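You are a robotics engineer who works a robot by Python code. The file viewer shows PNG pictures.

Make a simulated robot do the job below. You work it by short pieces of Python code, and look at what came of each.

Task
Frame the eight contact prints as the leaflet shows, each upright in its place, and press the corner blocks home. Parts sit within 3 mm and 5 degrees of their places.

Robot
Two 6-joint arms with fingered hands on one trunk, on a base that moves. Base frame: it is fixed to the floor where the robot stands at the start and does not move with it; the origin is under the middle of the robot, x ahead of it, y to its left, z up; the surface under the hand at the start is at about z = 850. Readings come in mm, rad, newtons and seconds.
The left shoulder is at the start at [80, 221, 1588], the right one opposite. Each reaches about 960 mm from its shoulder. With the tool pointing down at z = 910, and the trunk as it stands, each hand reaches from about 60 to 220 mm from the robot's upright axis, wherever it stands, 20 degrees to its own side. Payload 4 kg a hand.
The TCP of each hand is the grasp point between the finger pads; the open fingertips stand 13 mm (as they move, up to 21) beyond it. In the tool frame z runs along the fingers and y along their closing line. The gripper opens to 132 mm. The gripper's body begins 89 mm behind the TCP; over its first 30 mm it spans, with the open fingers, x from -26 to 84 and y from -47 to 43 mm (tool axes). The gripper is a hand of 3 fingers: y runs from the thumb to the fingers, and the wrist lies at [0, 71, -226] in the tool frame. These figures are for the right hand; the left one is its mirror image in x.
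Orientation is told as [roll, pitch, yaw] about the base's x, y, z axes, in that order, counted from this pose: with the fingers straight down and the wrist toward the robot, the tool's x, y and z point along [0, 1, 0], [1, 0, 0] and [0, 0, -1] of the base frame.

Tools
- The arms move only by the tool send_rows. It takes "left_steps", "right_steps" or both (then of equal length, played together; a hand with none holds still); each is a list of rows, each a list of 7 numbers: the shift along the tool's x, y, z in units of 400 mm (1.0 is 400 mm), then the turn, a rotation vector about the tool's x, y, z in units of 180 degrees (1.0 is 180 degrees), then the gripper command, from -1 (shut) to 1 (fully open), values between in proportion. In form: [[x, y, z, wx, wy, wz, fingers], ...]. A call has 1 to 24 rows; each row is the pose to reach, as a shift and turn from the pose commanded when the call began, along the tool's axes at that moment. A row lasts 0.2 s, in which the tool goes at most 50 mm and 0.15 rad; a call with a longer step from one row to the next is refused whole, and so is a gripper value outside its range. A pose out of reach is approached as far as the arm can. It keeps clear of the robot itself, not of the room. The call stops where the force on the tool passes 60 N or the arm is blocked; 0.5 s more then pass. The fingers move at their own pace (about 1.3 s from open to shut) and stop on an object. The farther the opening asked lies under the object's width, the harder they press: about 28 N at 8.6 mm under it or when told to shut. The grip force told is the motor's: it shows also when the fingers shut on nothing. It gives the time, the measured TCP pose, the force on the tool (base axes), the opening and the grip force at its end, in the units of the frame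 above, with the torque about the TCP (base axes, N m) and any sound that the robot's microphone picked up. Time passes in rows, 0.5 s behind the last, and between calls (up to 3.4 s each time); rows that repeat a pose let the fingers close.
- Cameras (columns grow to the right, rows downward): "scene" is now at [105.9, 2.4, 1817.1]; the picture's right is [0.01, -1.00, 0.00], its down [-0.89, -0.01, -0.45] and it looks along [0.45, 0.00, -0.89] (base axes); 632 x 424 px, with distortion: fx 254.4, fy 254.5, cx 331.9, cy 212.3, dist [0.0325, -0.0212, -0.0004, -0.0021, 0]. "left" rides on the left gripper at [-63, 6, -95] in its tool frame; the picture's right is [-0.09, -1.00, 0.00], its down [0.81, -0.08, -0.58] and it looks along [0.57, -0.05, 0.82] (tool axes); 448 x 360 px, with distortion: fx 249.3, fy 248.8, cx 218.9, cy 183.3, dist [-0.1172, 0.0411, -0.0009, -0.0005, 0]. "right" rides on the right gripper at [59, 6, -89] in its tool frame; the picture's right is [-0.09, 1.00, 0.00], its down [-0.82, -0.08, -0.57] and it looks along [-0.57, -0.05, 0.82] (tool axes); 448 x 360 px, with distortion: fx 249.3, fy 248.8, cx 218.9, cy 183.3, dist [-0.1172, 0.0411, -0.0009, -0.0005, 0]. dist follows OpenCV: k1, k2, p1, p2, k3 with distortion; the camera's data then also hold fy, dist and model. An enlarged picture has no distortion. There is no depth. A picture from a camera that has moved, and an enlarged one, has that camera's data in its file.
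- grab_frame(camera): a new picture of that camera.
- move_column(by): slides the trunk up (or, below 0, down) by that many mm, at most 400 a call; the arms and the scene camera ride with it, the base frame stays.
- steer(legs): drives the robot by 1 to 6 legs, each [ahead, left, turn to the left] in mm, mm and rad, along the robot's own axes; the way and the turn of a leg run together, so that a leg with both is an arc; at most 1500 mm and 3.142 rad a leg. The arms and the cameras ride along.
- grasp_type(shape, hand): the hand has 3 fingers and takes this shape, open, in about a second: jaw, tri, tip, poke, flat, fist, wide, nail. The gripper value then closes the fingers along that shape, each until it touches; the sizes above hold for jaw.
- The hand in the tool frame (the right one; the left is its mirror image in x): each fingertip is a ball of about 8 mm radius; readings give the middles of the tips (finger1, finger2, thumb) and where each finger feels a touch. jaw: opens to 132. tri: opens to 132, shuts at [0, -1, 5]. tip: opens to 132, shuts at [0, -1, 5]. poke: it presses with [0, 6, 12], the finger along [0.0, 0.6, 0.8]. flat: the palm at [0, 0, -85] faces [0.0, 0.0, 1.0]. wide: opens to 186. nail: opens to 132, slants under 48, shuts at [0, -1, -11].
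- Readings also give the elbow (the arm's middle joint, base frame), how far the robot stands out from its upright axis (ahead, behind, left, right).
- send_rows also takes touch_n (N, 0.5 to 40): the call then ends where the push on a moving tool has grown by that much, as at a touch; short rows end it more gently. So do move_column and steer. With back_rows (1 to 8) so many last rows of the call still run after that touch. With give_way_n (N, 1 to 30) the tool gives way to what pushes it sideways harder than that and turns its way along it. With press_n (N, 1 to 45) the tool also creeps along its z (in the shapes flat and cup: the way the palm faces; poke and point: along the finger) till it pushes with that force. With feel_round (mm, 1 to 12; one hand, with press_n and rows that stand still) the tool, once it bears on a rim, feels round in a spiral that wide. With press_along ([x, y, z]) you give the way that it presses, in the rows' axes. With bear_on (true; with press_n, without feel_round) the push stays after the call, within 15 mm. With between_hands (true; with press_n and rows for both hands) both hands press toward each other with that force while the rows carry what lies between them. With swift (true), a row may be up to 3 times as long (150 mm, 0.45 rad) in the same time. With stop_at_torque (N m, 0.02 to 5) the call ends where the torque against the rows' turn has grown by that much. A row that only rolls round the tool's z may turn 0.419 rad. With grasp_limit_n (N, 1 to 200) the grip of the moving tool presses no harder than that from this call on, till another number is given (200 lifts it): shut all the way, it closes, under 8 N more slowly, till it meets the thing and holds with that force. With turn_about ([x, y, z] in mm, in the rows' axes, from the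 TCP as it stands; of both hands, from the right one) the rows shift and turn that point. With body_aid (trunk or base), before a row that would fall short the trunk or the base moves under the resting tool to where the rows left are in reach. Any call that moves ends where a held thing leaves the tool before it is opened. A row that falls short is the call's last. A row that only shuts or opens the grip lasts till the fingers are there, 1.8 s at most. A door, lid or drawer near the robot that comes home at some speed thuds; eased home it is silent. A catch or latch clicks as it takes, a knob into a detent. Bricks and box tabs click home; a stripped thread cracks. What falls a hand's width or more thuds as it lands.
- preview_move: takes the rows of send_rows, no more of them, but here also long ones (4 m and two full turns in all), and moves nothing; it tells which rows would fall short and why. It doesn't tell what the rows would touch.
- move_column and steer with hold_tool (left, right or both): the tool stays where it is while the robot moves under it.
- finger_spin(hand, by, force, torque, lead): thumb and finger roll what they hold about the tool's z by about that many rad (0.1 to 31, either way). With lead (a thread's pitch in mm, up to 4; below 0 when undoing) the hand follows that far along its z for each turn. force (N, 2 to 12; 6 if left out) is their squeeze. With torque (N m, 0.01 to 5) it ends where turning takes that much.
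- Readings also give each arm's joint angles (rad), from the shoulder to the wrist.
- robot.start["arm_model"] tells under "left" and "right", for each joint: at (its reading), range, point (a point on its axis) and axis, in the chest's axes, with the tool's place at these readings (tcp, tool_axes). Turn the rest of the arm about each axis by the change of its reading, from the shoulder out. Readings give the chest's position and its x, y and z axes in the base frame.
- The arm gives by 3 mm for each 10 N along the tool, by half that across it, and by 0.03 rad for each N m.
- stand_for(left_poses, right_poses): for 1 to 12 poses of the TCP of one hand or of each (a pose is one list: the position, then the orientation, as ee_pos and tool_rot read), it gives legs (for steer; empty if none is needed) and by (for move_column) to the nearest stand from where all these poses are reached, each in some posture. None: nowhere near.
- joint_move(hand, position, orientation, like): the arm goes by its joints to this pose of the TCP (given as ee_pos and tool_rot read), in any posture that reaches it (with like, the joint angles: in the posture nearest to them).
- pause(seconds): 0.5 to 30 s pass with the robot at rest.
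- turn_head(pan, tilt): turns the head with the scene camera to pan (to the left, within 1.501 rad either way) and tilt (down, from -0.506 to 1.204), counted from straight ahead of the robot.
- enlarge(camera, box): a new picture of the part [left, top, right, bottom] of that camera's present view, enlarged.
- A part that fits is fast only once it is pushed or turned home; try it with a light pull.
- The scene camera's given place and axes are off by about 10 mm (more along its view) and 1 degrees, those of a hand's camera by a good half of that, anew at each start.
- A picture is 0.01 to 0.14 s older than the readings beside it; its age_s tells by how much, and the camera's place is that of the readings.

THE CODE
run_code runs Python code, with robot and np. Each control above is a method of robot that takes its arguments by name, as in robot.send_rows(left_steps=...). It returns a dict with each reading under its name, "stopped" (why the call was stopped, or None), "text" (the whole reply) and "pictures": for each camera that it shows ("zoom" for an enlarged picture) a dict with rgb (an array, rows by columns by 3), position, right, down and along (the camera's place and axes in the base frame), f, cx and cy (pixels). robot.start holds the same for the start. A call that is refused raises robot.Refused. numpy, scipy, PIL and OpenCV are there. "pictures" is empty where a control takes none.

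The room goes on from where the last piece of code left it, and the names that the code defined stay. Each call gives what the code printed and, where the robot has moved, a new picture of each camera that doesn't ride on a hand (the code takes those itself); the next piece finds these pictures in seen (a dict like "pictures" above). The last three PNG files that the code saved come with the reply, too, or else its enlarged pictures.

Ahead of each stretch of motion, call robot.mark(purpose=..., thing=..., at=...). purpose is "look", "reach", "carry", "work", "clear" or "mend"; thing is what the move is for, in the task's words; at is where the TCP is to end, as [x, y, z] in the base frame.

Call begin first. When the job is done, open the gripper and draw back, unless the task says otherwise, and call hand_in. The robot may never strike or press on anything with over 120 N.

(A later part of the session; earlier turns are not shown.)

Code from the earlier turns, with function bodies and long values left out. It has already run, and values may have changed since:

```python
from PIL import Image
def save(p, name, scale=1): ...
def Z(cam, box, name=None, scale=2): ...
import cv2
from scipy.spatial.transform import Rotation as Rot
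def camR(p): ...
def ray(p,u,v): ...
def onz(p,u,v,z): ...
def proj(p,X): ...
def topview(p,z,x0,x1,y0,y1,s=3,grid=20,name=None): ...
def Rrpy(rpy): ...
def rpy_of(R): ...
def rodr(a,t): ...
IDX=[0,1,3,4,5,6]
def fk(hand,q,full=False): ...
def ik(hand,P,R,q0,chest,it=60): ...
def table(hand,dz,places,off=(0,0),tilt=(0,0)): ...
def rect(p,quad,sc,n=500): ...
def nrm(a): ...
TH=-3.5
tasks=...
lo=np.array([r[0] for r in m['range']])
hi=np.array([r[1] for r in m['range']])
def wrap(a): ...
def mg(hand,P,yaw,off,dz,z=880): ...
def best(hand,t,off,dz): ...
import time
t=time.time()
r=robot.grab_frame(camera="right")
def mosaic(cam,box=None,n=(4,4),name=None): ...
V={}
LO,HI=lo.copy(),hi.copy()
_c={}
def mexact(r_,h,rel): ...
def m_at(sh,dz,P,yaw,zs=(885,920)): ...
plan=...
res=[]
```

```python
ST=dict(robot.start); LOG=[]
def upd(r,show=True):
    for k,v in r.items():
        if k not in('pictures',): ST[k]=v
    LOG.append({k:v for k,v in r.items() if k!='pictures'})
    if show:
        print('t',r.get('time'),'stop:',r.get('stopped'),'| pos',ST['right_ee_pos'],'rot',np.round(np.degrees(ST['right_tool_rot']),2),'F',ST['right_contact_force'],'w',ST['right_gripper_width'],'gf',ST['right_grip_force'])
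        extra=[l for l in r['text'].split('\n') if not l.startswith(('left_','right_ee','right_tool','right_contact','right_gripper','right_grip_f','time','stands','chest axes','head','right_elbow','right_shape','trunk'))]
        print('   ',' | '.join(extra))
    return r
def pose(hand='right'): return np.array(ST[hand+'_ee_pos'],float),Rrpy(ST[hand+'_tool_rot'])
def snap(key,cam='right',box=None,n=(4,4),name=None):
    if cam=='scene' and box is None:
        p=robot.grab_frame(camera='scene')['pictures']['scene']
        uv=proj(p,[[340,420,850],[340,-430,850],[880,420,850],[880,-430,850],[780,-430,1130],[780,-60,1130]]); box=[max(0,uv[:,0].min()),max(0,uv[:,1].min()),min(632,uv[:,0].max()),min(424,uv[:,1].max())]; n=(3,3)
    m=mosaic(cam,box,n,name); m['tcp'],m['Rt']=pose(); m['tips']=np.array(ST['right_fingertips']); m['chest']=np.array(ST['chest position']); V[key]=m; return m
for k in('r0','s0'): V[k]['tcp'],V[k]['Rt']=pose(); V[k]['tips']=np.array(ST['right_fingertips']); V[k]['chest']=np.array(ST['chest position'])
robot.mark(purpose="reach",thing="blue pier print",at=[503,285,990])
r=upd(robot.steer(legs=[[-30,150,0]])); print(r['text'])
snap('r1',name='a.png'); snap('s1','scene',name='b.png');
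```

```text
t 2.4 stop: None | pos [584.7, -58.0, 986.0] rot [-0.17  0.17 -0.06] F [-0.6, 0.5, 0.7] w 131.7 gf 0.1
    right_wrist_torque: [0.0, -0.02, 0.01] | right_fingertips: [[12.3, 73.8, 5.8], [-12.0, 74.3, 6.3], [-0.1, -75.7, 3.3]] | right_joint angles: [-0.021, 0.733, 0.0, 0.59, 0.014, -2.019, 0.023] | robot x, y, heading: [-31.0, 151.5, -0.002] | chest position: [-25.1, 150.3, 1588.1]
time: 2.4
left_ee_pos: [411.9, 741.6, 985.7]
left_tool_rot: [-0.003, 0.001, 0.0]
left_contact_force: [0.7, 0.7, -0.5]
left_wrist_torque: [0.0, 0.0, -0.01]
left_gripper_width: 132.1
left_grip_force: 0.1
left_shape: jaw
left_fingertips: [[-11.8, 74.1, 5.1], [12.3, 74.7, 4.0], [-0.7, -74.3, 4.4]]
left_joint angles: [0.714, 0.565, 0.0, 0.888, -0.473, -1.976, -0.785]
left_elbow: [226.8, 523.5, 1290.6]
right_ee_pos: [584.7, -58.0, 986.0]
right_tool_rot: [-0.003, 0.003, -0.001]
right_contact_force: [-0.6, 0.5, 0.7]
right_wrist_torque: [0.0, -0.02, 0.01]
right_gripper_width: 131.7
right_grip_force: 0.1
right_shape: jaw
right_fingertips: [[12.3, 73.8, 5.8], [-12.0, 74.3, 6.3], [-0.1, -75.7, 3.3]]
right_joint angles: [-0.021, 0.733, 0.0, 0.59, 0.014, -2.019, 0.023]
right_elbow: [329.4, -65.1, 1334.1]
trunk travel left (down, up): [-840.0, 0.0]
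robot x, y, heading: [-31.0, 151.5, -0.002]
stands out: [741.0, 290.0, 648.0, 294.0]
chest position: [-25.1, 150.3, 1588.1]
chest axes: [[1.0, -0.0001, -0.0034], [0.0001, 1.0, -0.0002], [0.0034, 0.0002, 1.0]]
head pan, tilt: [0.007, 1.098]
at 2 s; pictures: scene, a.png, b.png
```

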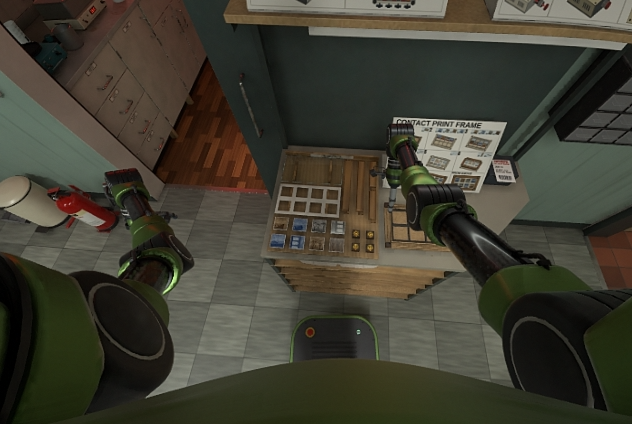

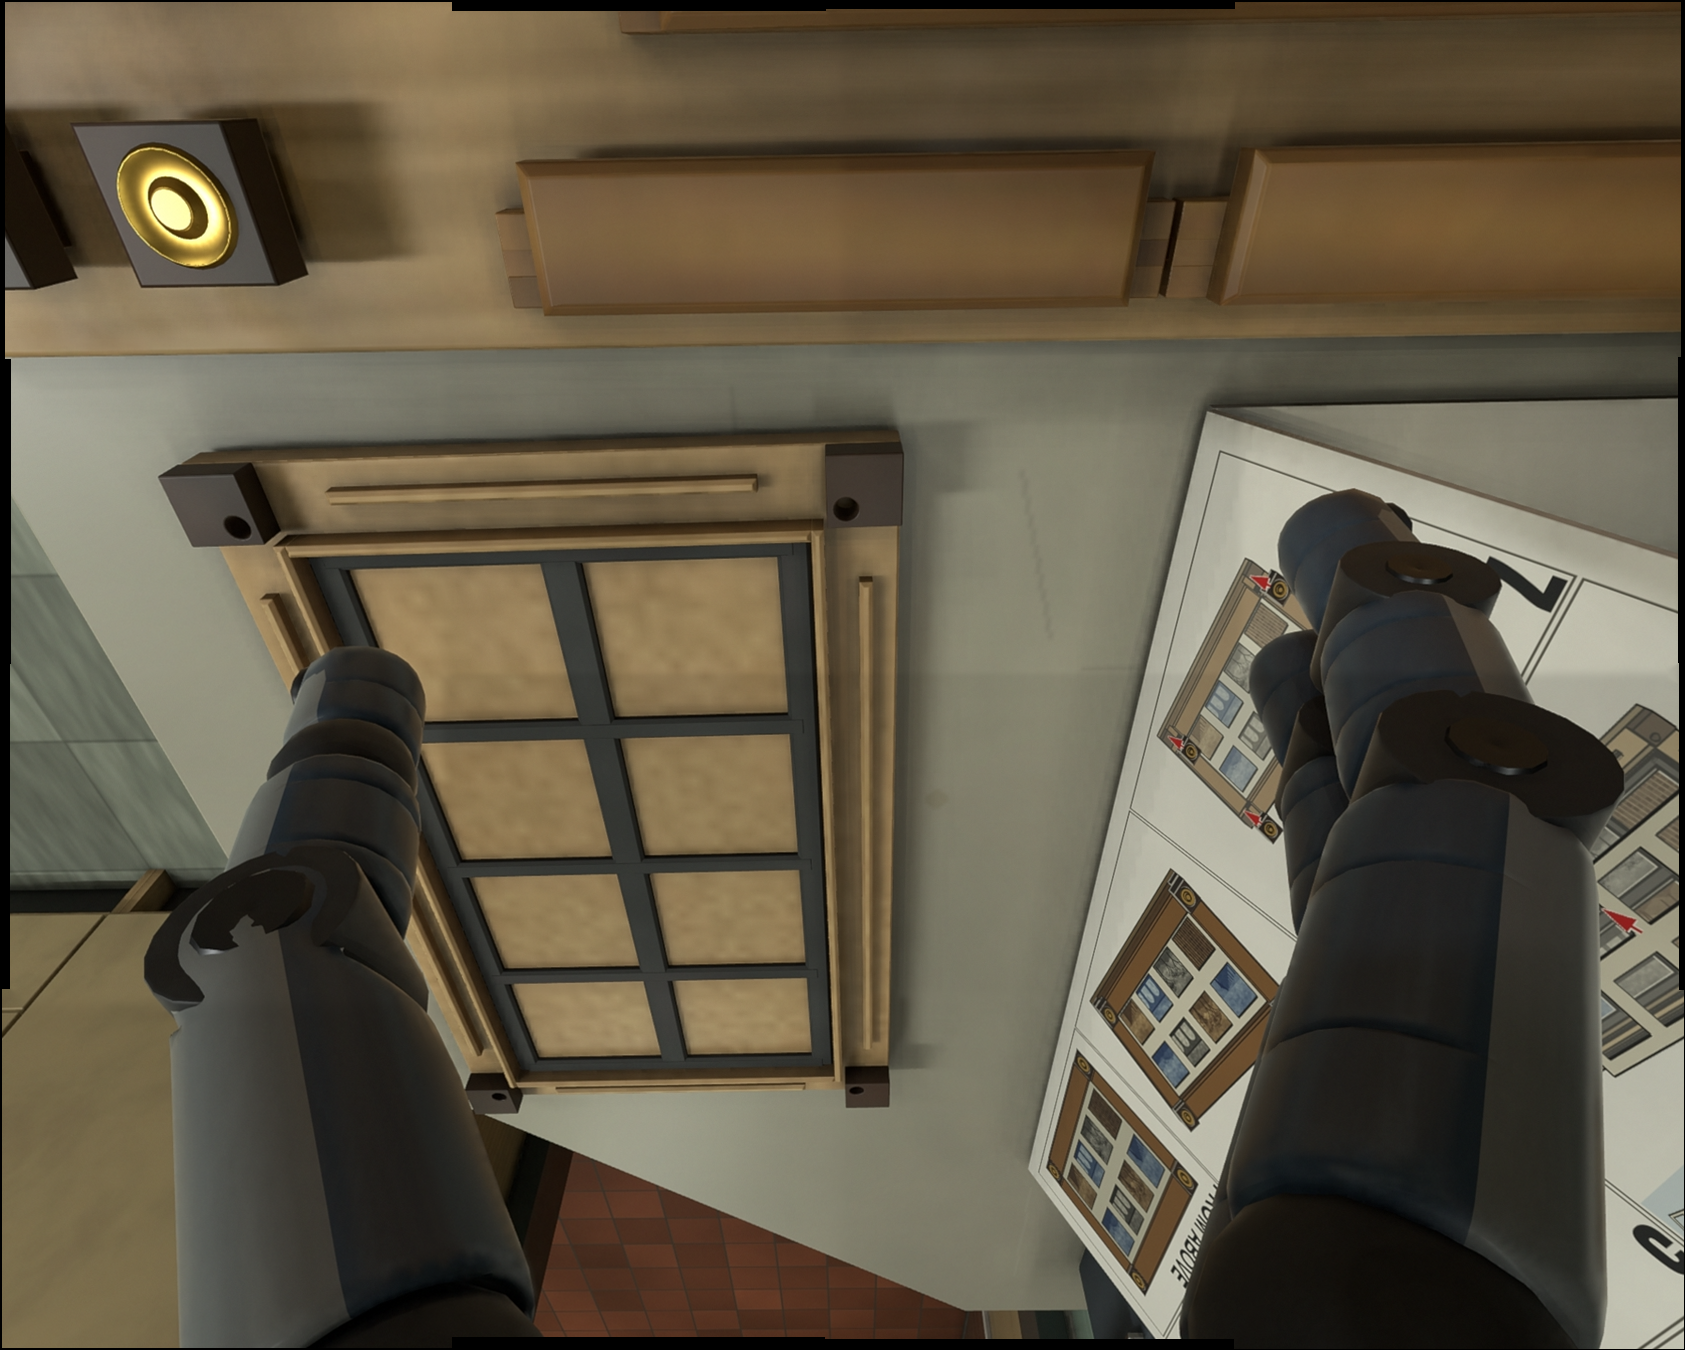

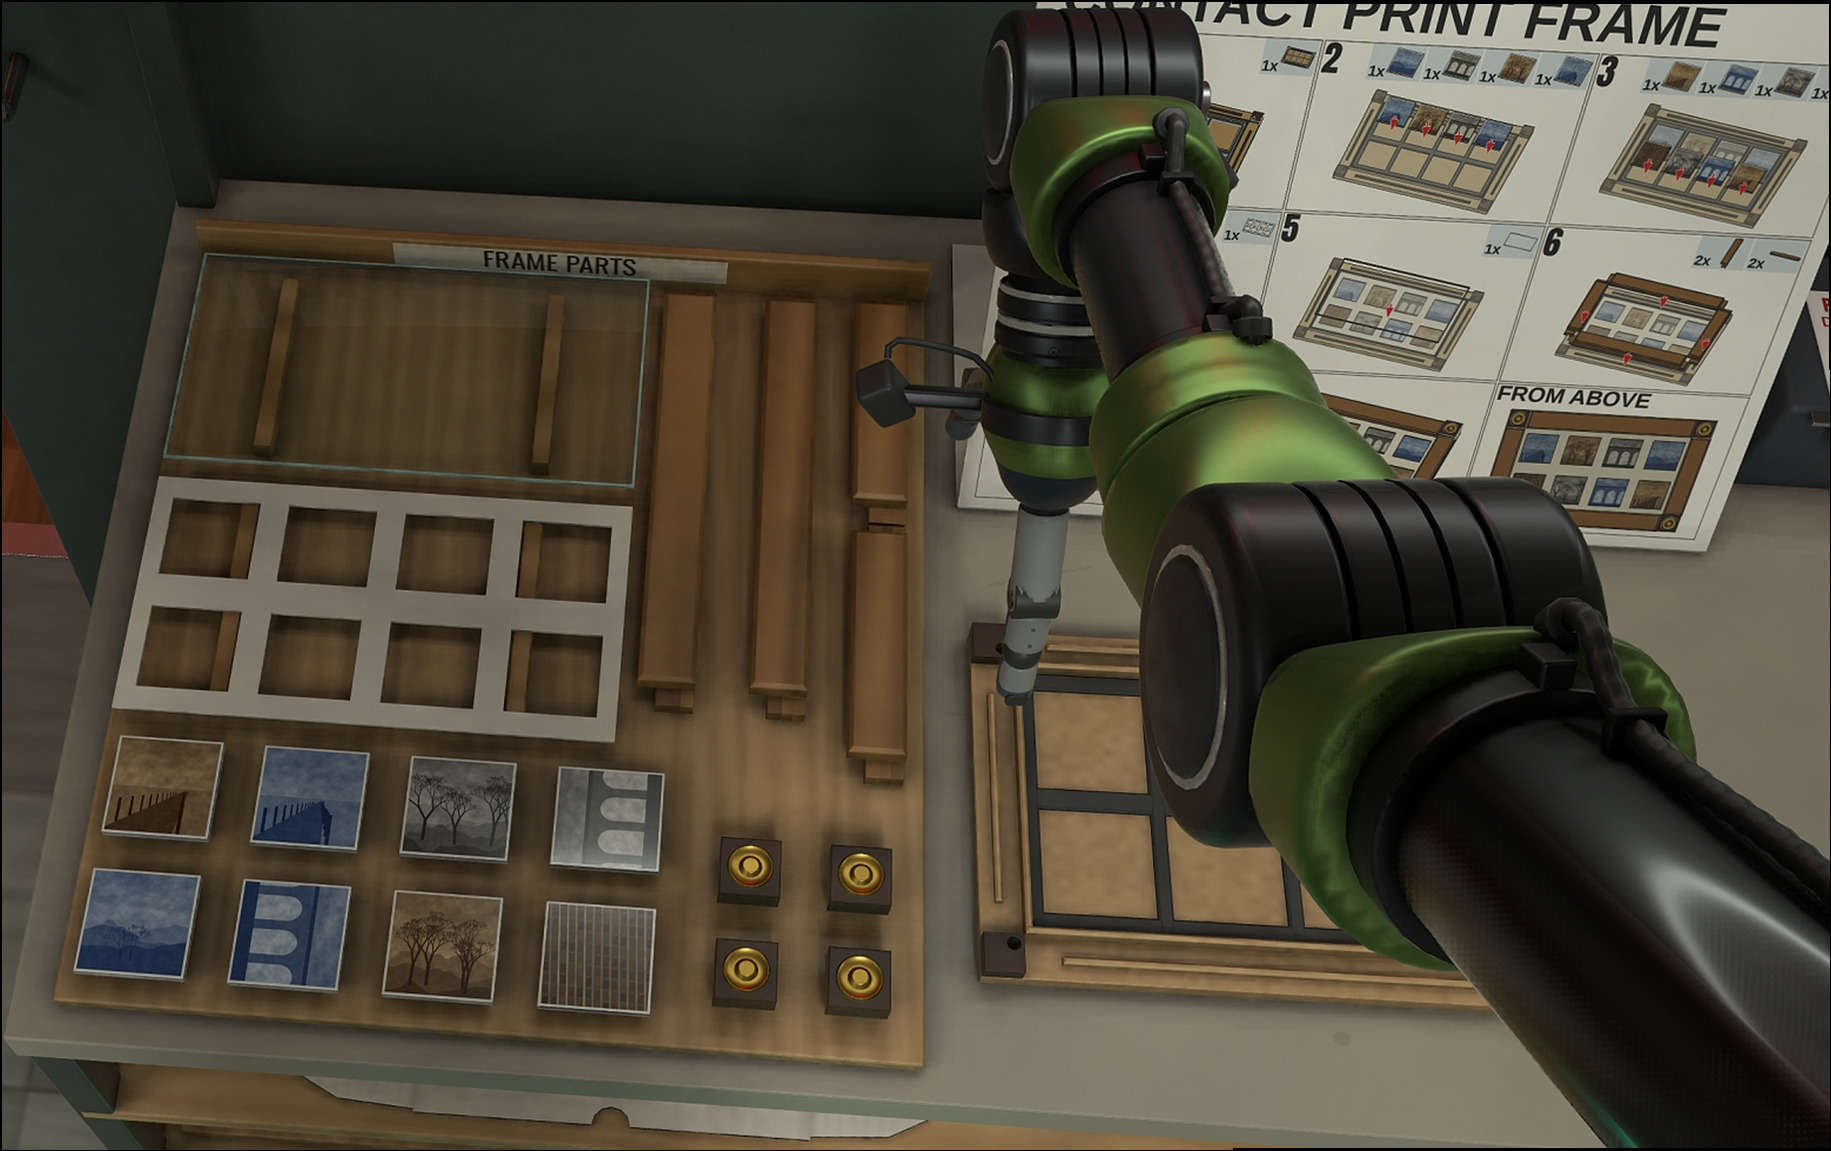

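```python
from scipy.spatial.transform import Slerp
def Ry(yaw_deg): return Rrpy([0,0,np.radians(yaw_deg)])
def gval(w,wmax=132.): return float(np.clip(2*w/wmax-1,-1,1))
def curve(wps,blend=0.5):
    # wps: rows of [x,y,z,roll,pitch,yaw (deg),width]; corners rounded
    W=np.array(wps,float); out=[W[0]]
    def L(a,b): return max(np.linalg.norm(a[:3]-b[:3]),np.linalg.norm(a[3:6]-b[3:6])*5.8,1e-6)
    for i in range(1,len(W)-1):
        la,lb=L(W[i-1],W[i]),L(W[i],W[i+1]); d=min(la*blend,lb*blend,90)
        a=W[i]+(W[i-1]-W[i])*d/la; b=W[i]+(W[i+1]-W[i])*d/lb
        for t in np.linspace(0,1,15): out.append((1-t)**2*a+2*t*(1-t)*W[i]+t*t*b)
    out.append(W[-1]); out=np.array(out)
    s=np.r_[0,np.cumsum([L(out[i],out[i+1]) for i in range(len(out)-1)])]
    return out,s
def sample(wps,v=44,v0=10,v1=5,acc=12,blend=0.5):
    C,s=curve(wps,blend); S=s[-1]
    for n in range(1,200):
        k=np.arange(n); st=np.minimum(np.minimum(v0+acc*k,v1+acc*(n-1-k)),v)
        if st.sum()>=S: break
    ss=np.cumsum(st)*S/st.sum()
    return np.stack([np.interp(ss,s,C[:,j]) for j in range(7)],1)
def here(yaw_near=None):
    rp=np.degrees(ST['right_tool_rot'])
    if yaw_near is not None: rp[2]=yaw_near+wrap(rp[2]-yaw_near)
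    return np.r_[ST['right_ee_pos'],rp,GW[0]]
GW=[132.]; WMAX=[132.]
def to_rows(P,p0=None,R0=None):
    if p0 is None: p0,R0=pose()
    rows=[]
    for x in P:
        R=Rrpy(np.radians(x[3:6]))
        rows.append([float(a) for a in np.r_[R0.T@(x[:3]-p0)/400,Rot.from_matrix(R0.T@R).as_rotvec()/np.pi,gval(x[6],WMAX[0])]])
    return rows
def check(P,dchest=(0,0,0),verbose=False):
    q=np.array(ST['right_joint angles']); ch=np.array(ST['chest position'])+dchest; A=np.array(ST['chest axes']).T; out=[]
    for x in P:
        q,e,mg_=ik('right',A.T@(x[:3]-ch),A.T@Rrpy(np.radians(x[3:6])),q,np.zeros(3))
        out.append(mg_ if e<2e-3 else -e)
        if verbose: print(np.round(x,1),np.round(q,2),round(e,4))
    return np.round(out,2)
def run(P,show=True,**kw):
    i=0; n=len(P); parts=int(np.ceil(n/24)); k=int(np.ceil(n/parts))
    while i<n:
        r=upd(robot.send_rows(right_steps=to_rows(P[i:i+k]),**kw),show and i+k>=n); GW[0]=P[min(n,i+k)-1][6]
        if r['stopped']: print('STOPPED',r['stopped']); break
        i+=k
    return r
P=sample([here(),[570,30,1000,0,0,-40,110],[503,284,1050,0,0,-93.5,66]])
print(len(P),check(P)); print(robot.preview_move(right_steps=to_rows(P))['text'])
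for k in('r0','r1'):
    m=V[k]; print(m['Rt'].T@(m['position']-m['tcp']), Rot.from_matrix(m['Rt'].T@camR(m)).as_rotvec()*57.3)
```

```text
16 [ 0.03  0.01 -0.01 -0.01  0.    0.02  0.06  0.11  0.19  0.28  0.38  0.48  0.58  0.65  0.69  0.7 ]
right hand would fall short: row 3, 4, 5, 6 (row 3: joint 5 at its end (1 is at the shoulder); short by 13.0 mm and 0.105 rad; another posture of the arm reaches the last pose; with body_aid the robot looks for a place from which the rows are in reach)
right fingertips at the last pose, as now bent (base frame): [[507.0, 209.0, 1046.0], [483.0, 210.0, 1046.0], [504.0, 358.0, 1048.0]]
[ 58.63   5.45 -90.58] [-26.38 -29.02  92.01]
[ 59.74   4.48 -88.49] [-26.42 -29.    91.92]
at 2 s; pictures: scene
```

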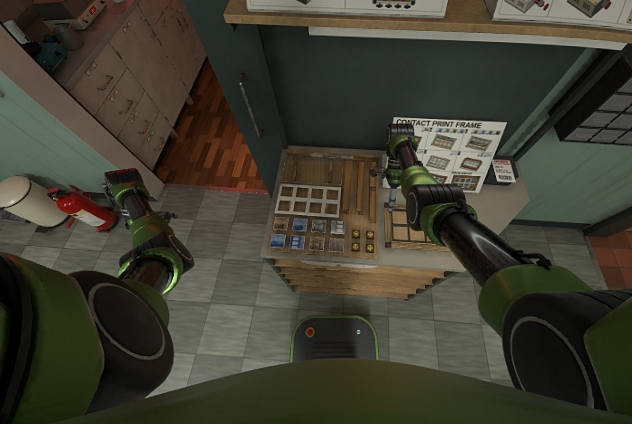

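```python
print(V['r0']['position']-V['s0']['position'],V['r1']['position']-V['s1']['position'],V['s1']['position']-V['s0']['position'])
P=sample([here(),[575,0,990,0,-12,-30,115],[503,284,1050,0,0,-93.5,66]])
print(len(P),check(P)); t=robot.preview_move(right_steps=to_rows(P))['text']; print(t)
if 'fall short' not in t or 'no row' in t:
    run(P)
    snap('r2',name='a.png'); snap('s2','scene',name='b.png');
```

```text
[ 513.5 -150.8 -742. ] [ 513.1 -149.1 -742.8] [-29.5 148.7   0. ]
17 [ 0.02 -0.   -0.02 -0.    0.02  0.05  0.09  0.13  0.18  0.25  0.32  0.41  0.5   0.58  0.65  0.69  0.7 ]
right hand would fall short: row 2, 3, 4, 5 (row 2: joint 5 at its end (1 is at the shoulder); short by 7.0 mm and 0.07 rad; another posture of the arm reaches the last pose; with body_aid the robot looks for a place from which the rows are in reach)
right fingertips at the last pose, as now bent (base frame): [[507.0, 209.0, 1046.0], [483.0, 210.0, 1046.0], [504.0, 358.0, 1048.0]]
at 2 s; pictures: scene
```

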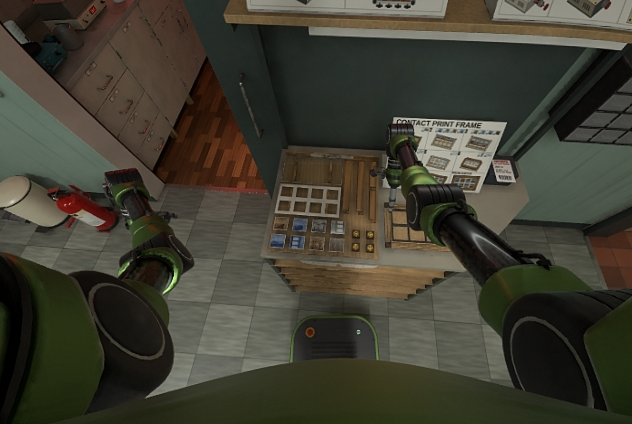

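```python
for mid in ([575,0,990,0,-12,-30,115],[590,-30,982,0,0,-35,115],[585,-10,982,0,-8,-45,115],[590,-20,985,0,-15,-40,115],[580,10,980,0,0,-55,110]):
    P=sample([here(),mid,[503,284,1050,0,0,-93.5,66]])
    print(mid,check(P)); print('   ',robot.preview_move(right_steps=to_rows(P))['text'].split('\n')[0][:150])
```

```text
[575, 0, 990, 0, -12, -30, 115] [ 0.02 -0.   -0.02 -0.    0.02  0.05  0.09  0.13  0.18  0.25  0.32  0.41  0.5   0.58  0.65  0.69  0.7 ]
    right hand would fall short: row 2, 3, 4, 5 (row 2: joint 5 at its end (1 is at the shoulder); short by 7.0 mm and 0.07 rad; another posture of the ar
[590, -30, 982, 0, 0, -35, 115] [0.04 0.04 0.06 0.07 0.08 0.08 0.09 0.13 0.19 0.27 0.37 0.48 0.58 0.65 0.69 0.7 ]
    every row is in reach
[585, -10, 982, 0, -8, -45, 115] [0.03 0.02 0.02 0.03 0.05 0.08 0.12 0.16 0.2  0.26 0.33 0.41 0.5  0.58 0.65 0.69 0.7 ]
    every row is in reach
[590, -20, 985, 0, -15, -40, 115] [0.02 0.01 0.01 0.02 0.05 0.09 0.13 0.17 0.21 0.25 0.32 0.39 0.48 0.58 0.64 0.68 0.7 ]
    every row is in reach
[580, 10, 980, 0, 0, -55, 110] [0.03 0.04 0.04 0.05 0.06 0.09 0.13 0.16 0.21 0.28 0.35 0.43 0.52 0.6  0.65 0.69 0.7 ]
    every row is in reach
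at 2 s; pictures: scene
```

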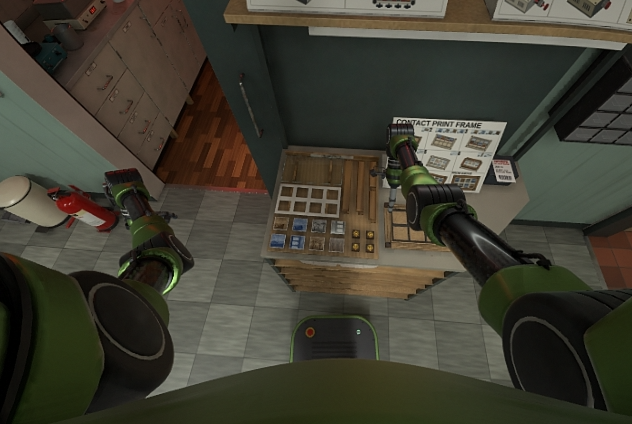

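```python
P=sample([here(),[580,10,980,0,0,-55,110],[503,284,1050,0,0,-93.5,66]])
run(P)
snap('r2',name='a.png'); snap('s2','scene',name='b.png');
m=V['r2']; print(m['Rt'].T@(m['position']-m['tcp']), Rot.from_matrix(m['Rt'].T@camR(m)).as_rotvec()*57.3, V['s2']['position'])
```

```text
t 7.0 stop: None | pos [499.3, 282.9, 1050.7] rot [  0.     0.   -93.51] F [-0.6, -0.1, -0.5] w 65.8 gf 0.1
    right_wrist_torque: [0.0, 0.01, 0.01] | right_fingertips: [[12.0, 41.4, 5.6], [-11.6, 40.9, 5.1], [-0.2, -41.7, 3.2]] | right_joint angles: [-0.569, 0.4, 0.0, 1.346, 0.565, -1.326, 2.178] | right joints allow a turn about the tool's z of: [0.698, -1.396] | robot x, y, heading: [-31.1, 151.5, -0.002] | chest position: [-25.9, 153.2, 1587.9]
[ 59.32   3.48 -88.5 ] [-26.59 -29.16  92.03] [  75.   153.9 1817.2]
at 7 s; pictures: scene, a.png, b.png
```

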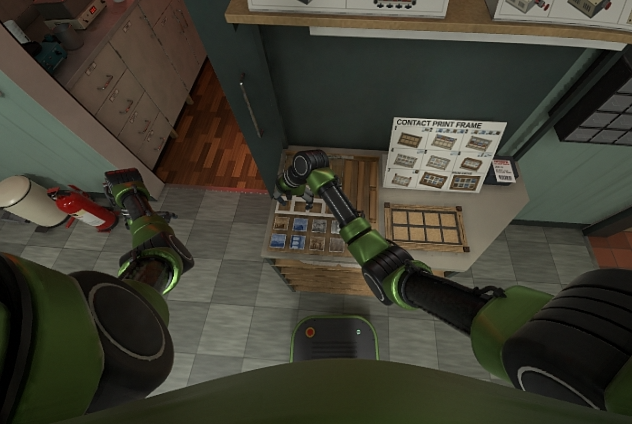

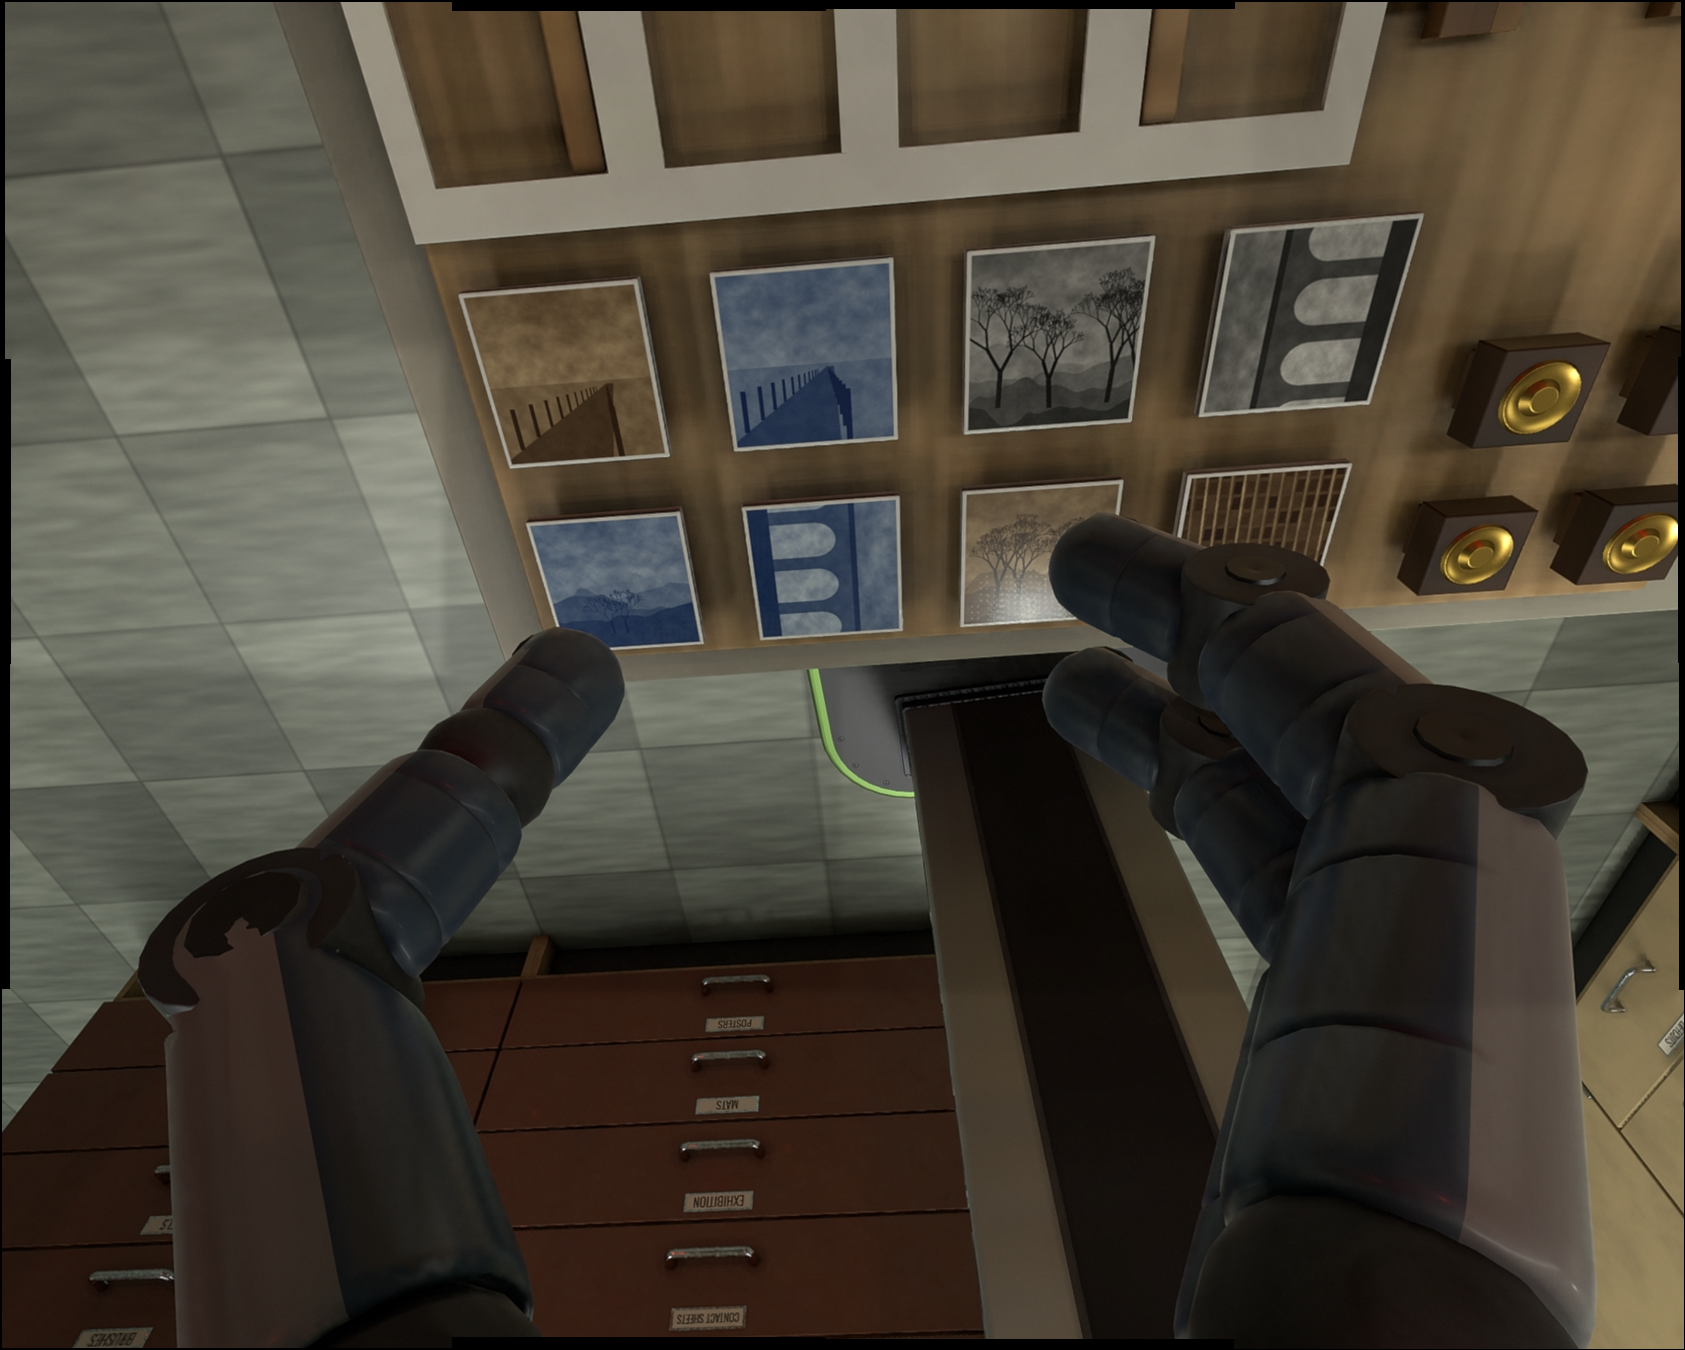

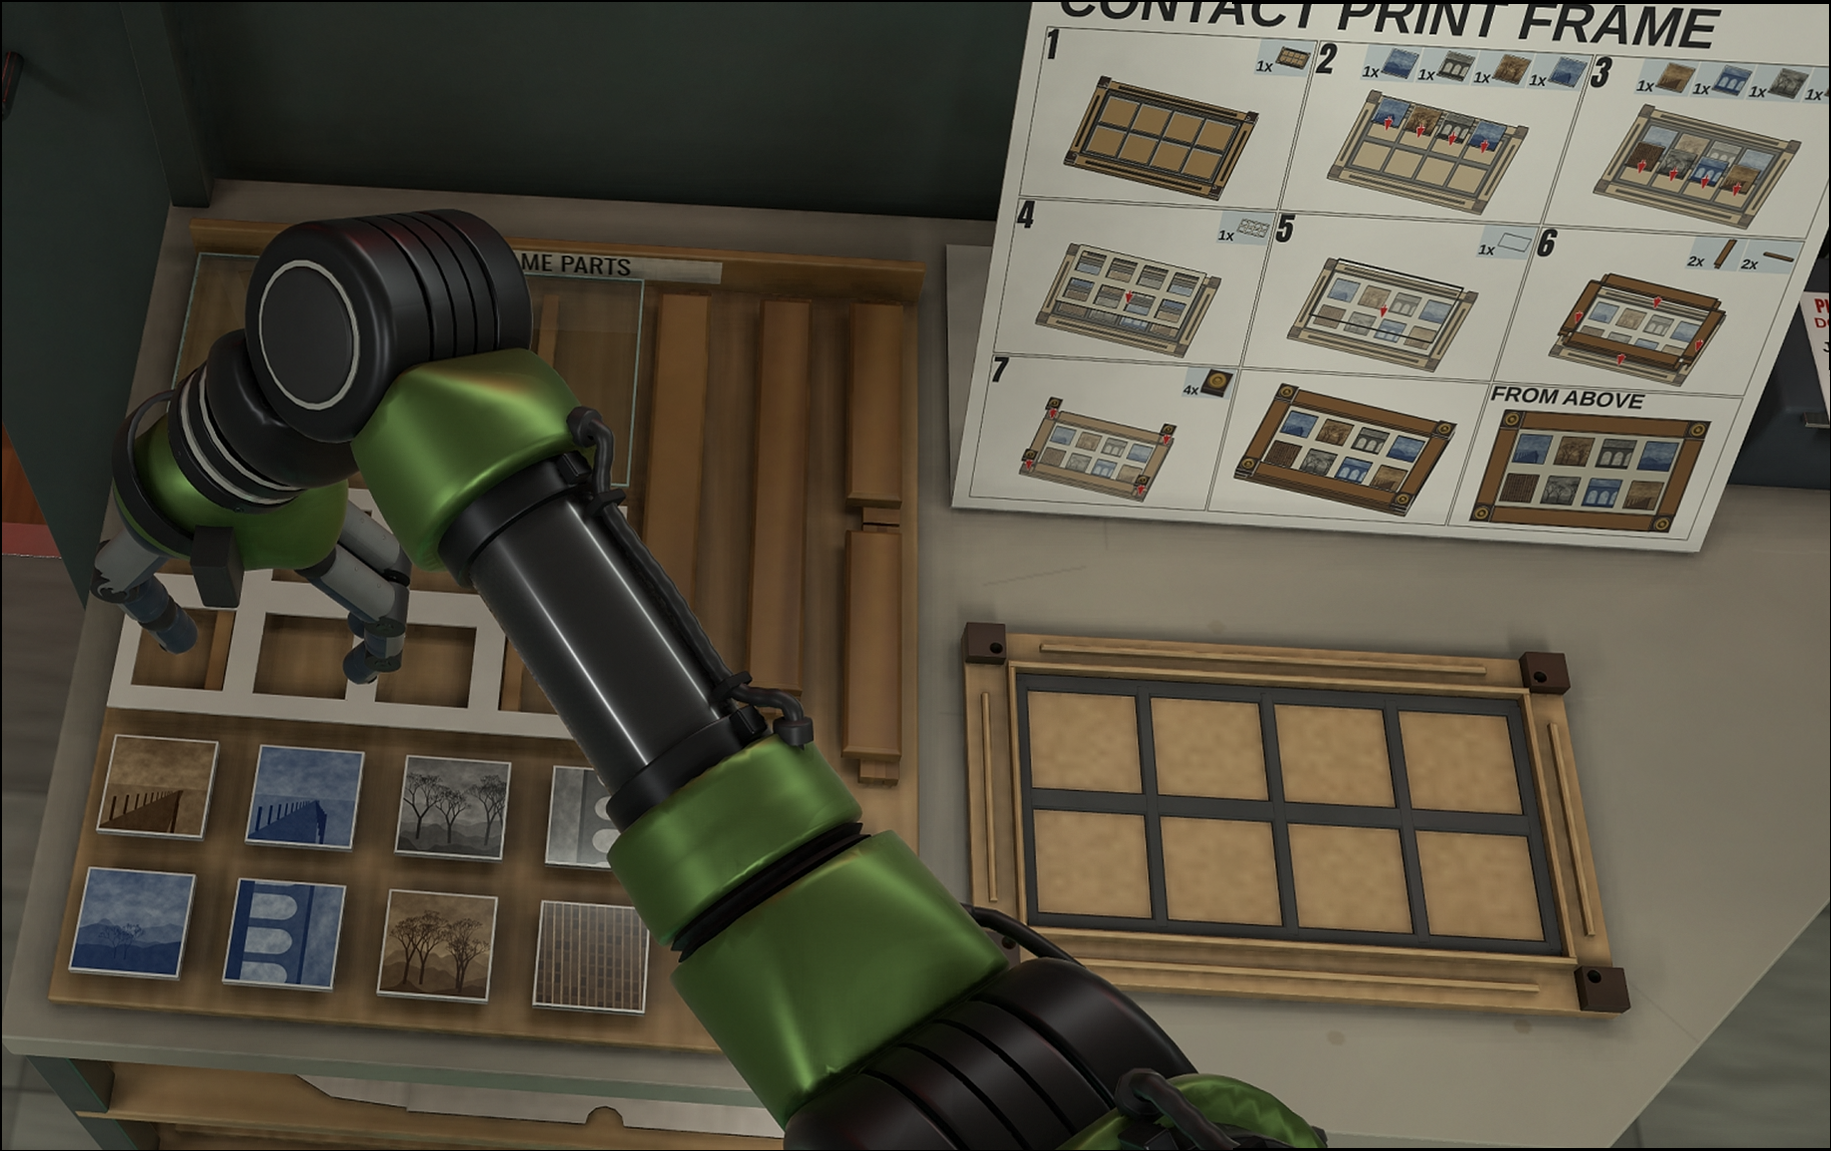

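```python
r=upd(robot.move_column(by=-95))
snap('r3',name='a.png'); snap('s3','scene',name='b.png');
m=V['r3']; print(m['Rt'].T@(m['position']-m['tcp']), Rot.from_matrix(m['Rt'].T@camR(m)).as_rotvec()*57.3, V['s3']['position'],V['r2']['position'],V['r3']['position'])
```

```text
t 8.7 stop: None | pos [497.8, 283.9, 958.3] rot [  0.     0.   -93.51] F [-0.2, 0.7, 0.2] w 65.8 gf 0.1
    right_wrist_torque: [-0.01, 0.01, 0.01] | right_fingertips: [[12.0, 41.4, 5.6], [-11.6, 40.9, 5.1], [-0.2, -41.7, 3.2]] | right_joint angles: [-0.569, 0.398, 0.0, 1.353, 0.564, -1.33, 2.18] | robot x, y, heading: [-31.1, 151.5, -0.002] | chest position: [-26.1, 153.5, 1492.2]
[ 59.62   5.06 -88.6 ] [-26.45 -29.17  92.05] [  75.2  154.  1722. ] [ 558.3  275.8 1139.2] [ 557.   275.2 1046.9]
at 9 s; pictures: scene, a.png, b.png
```

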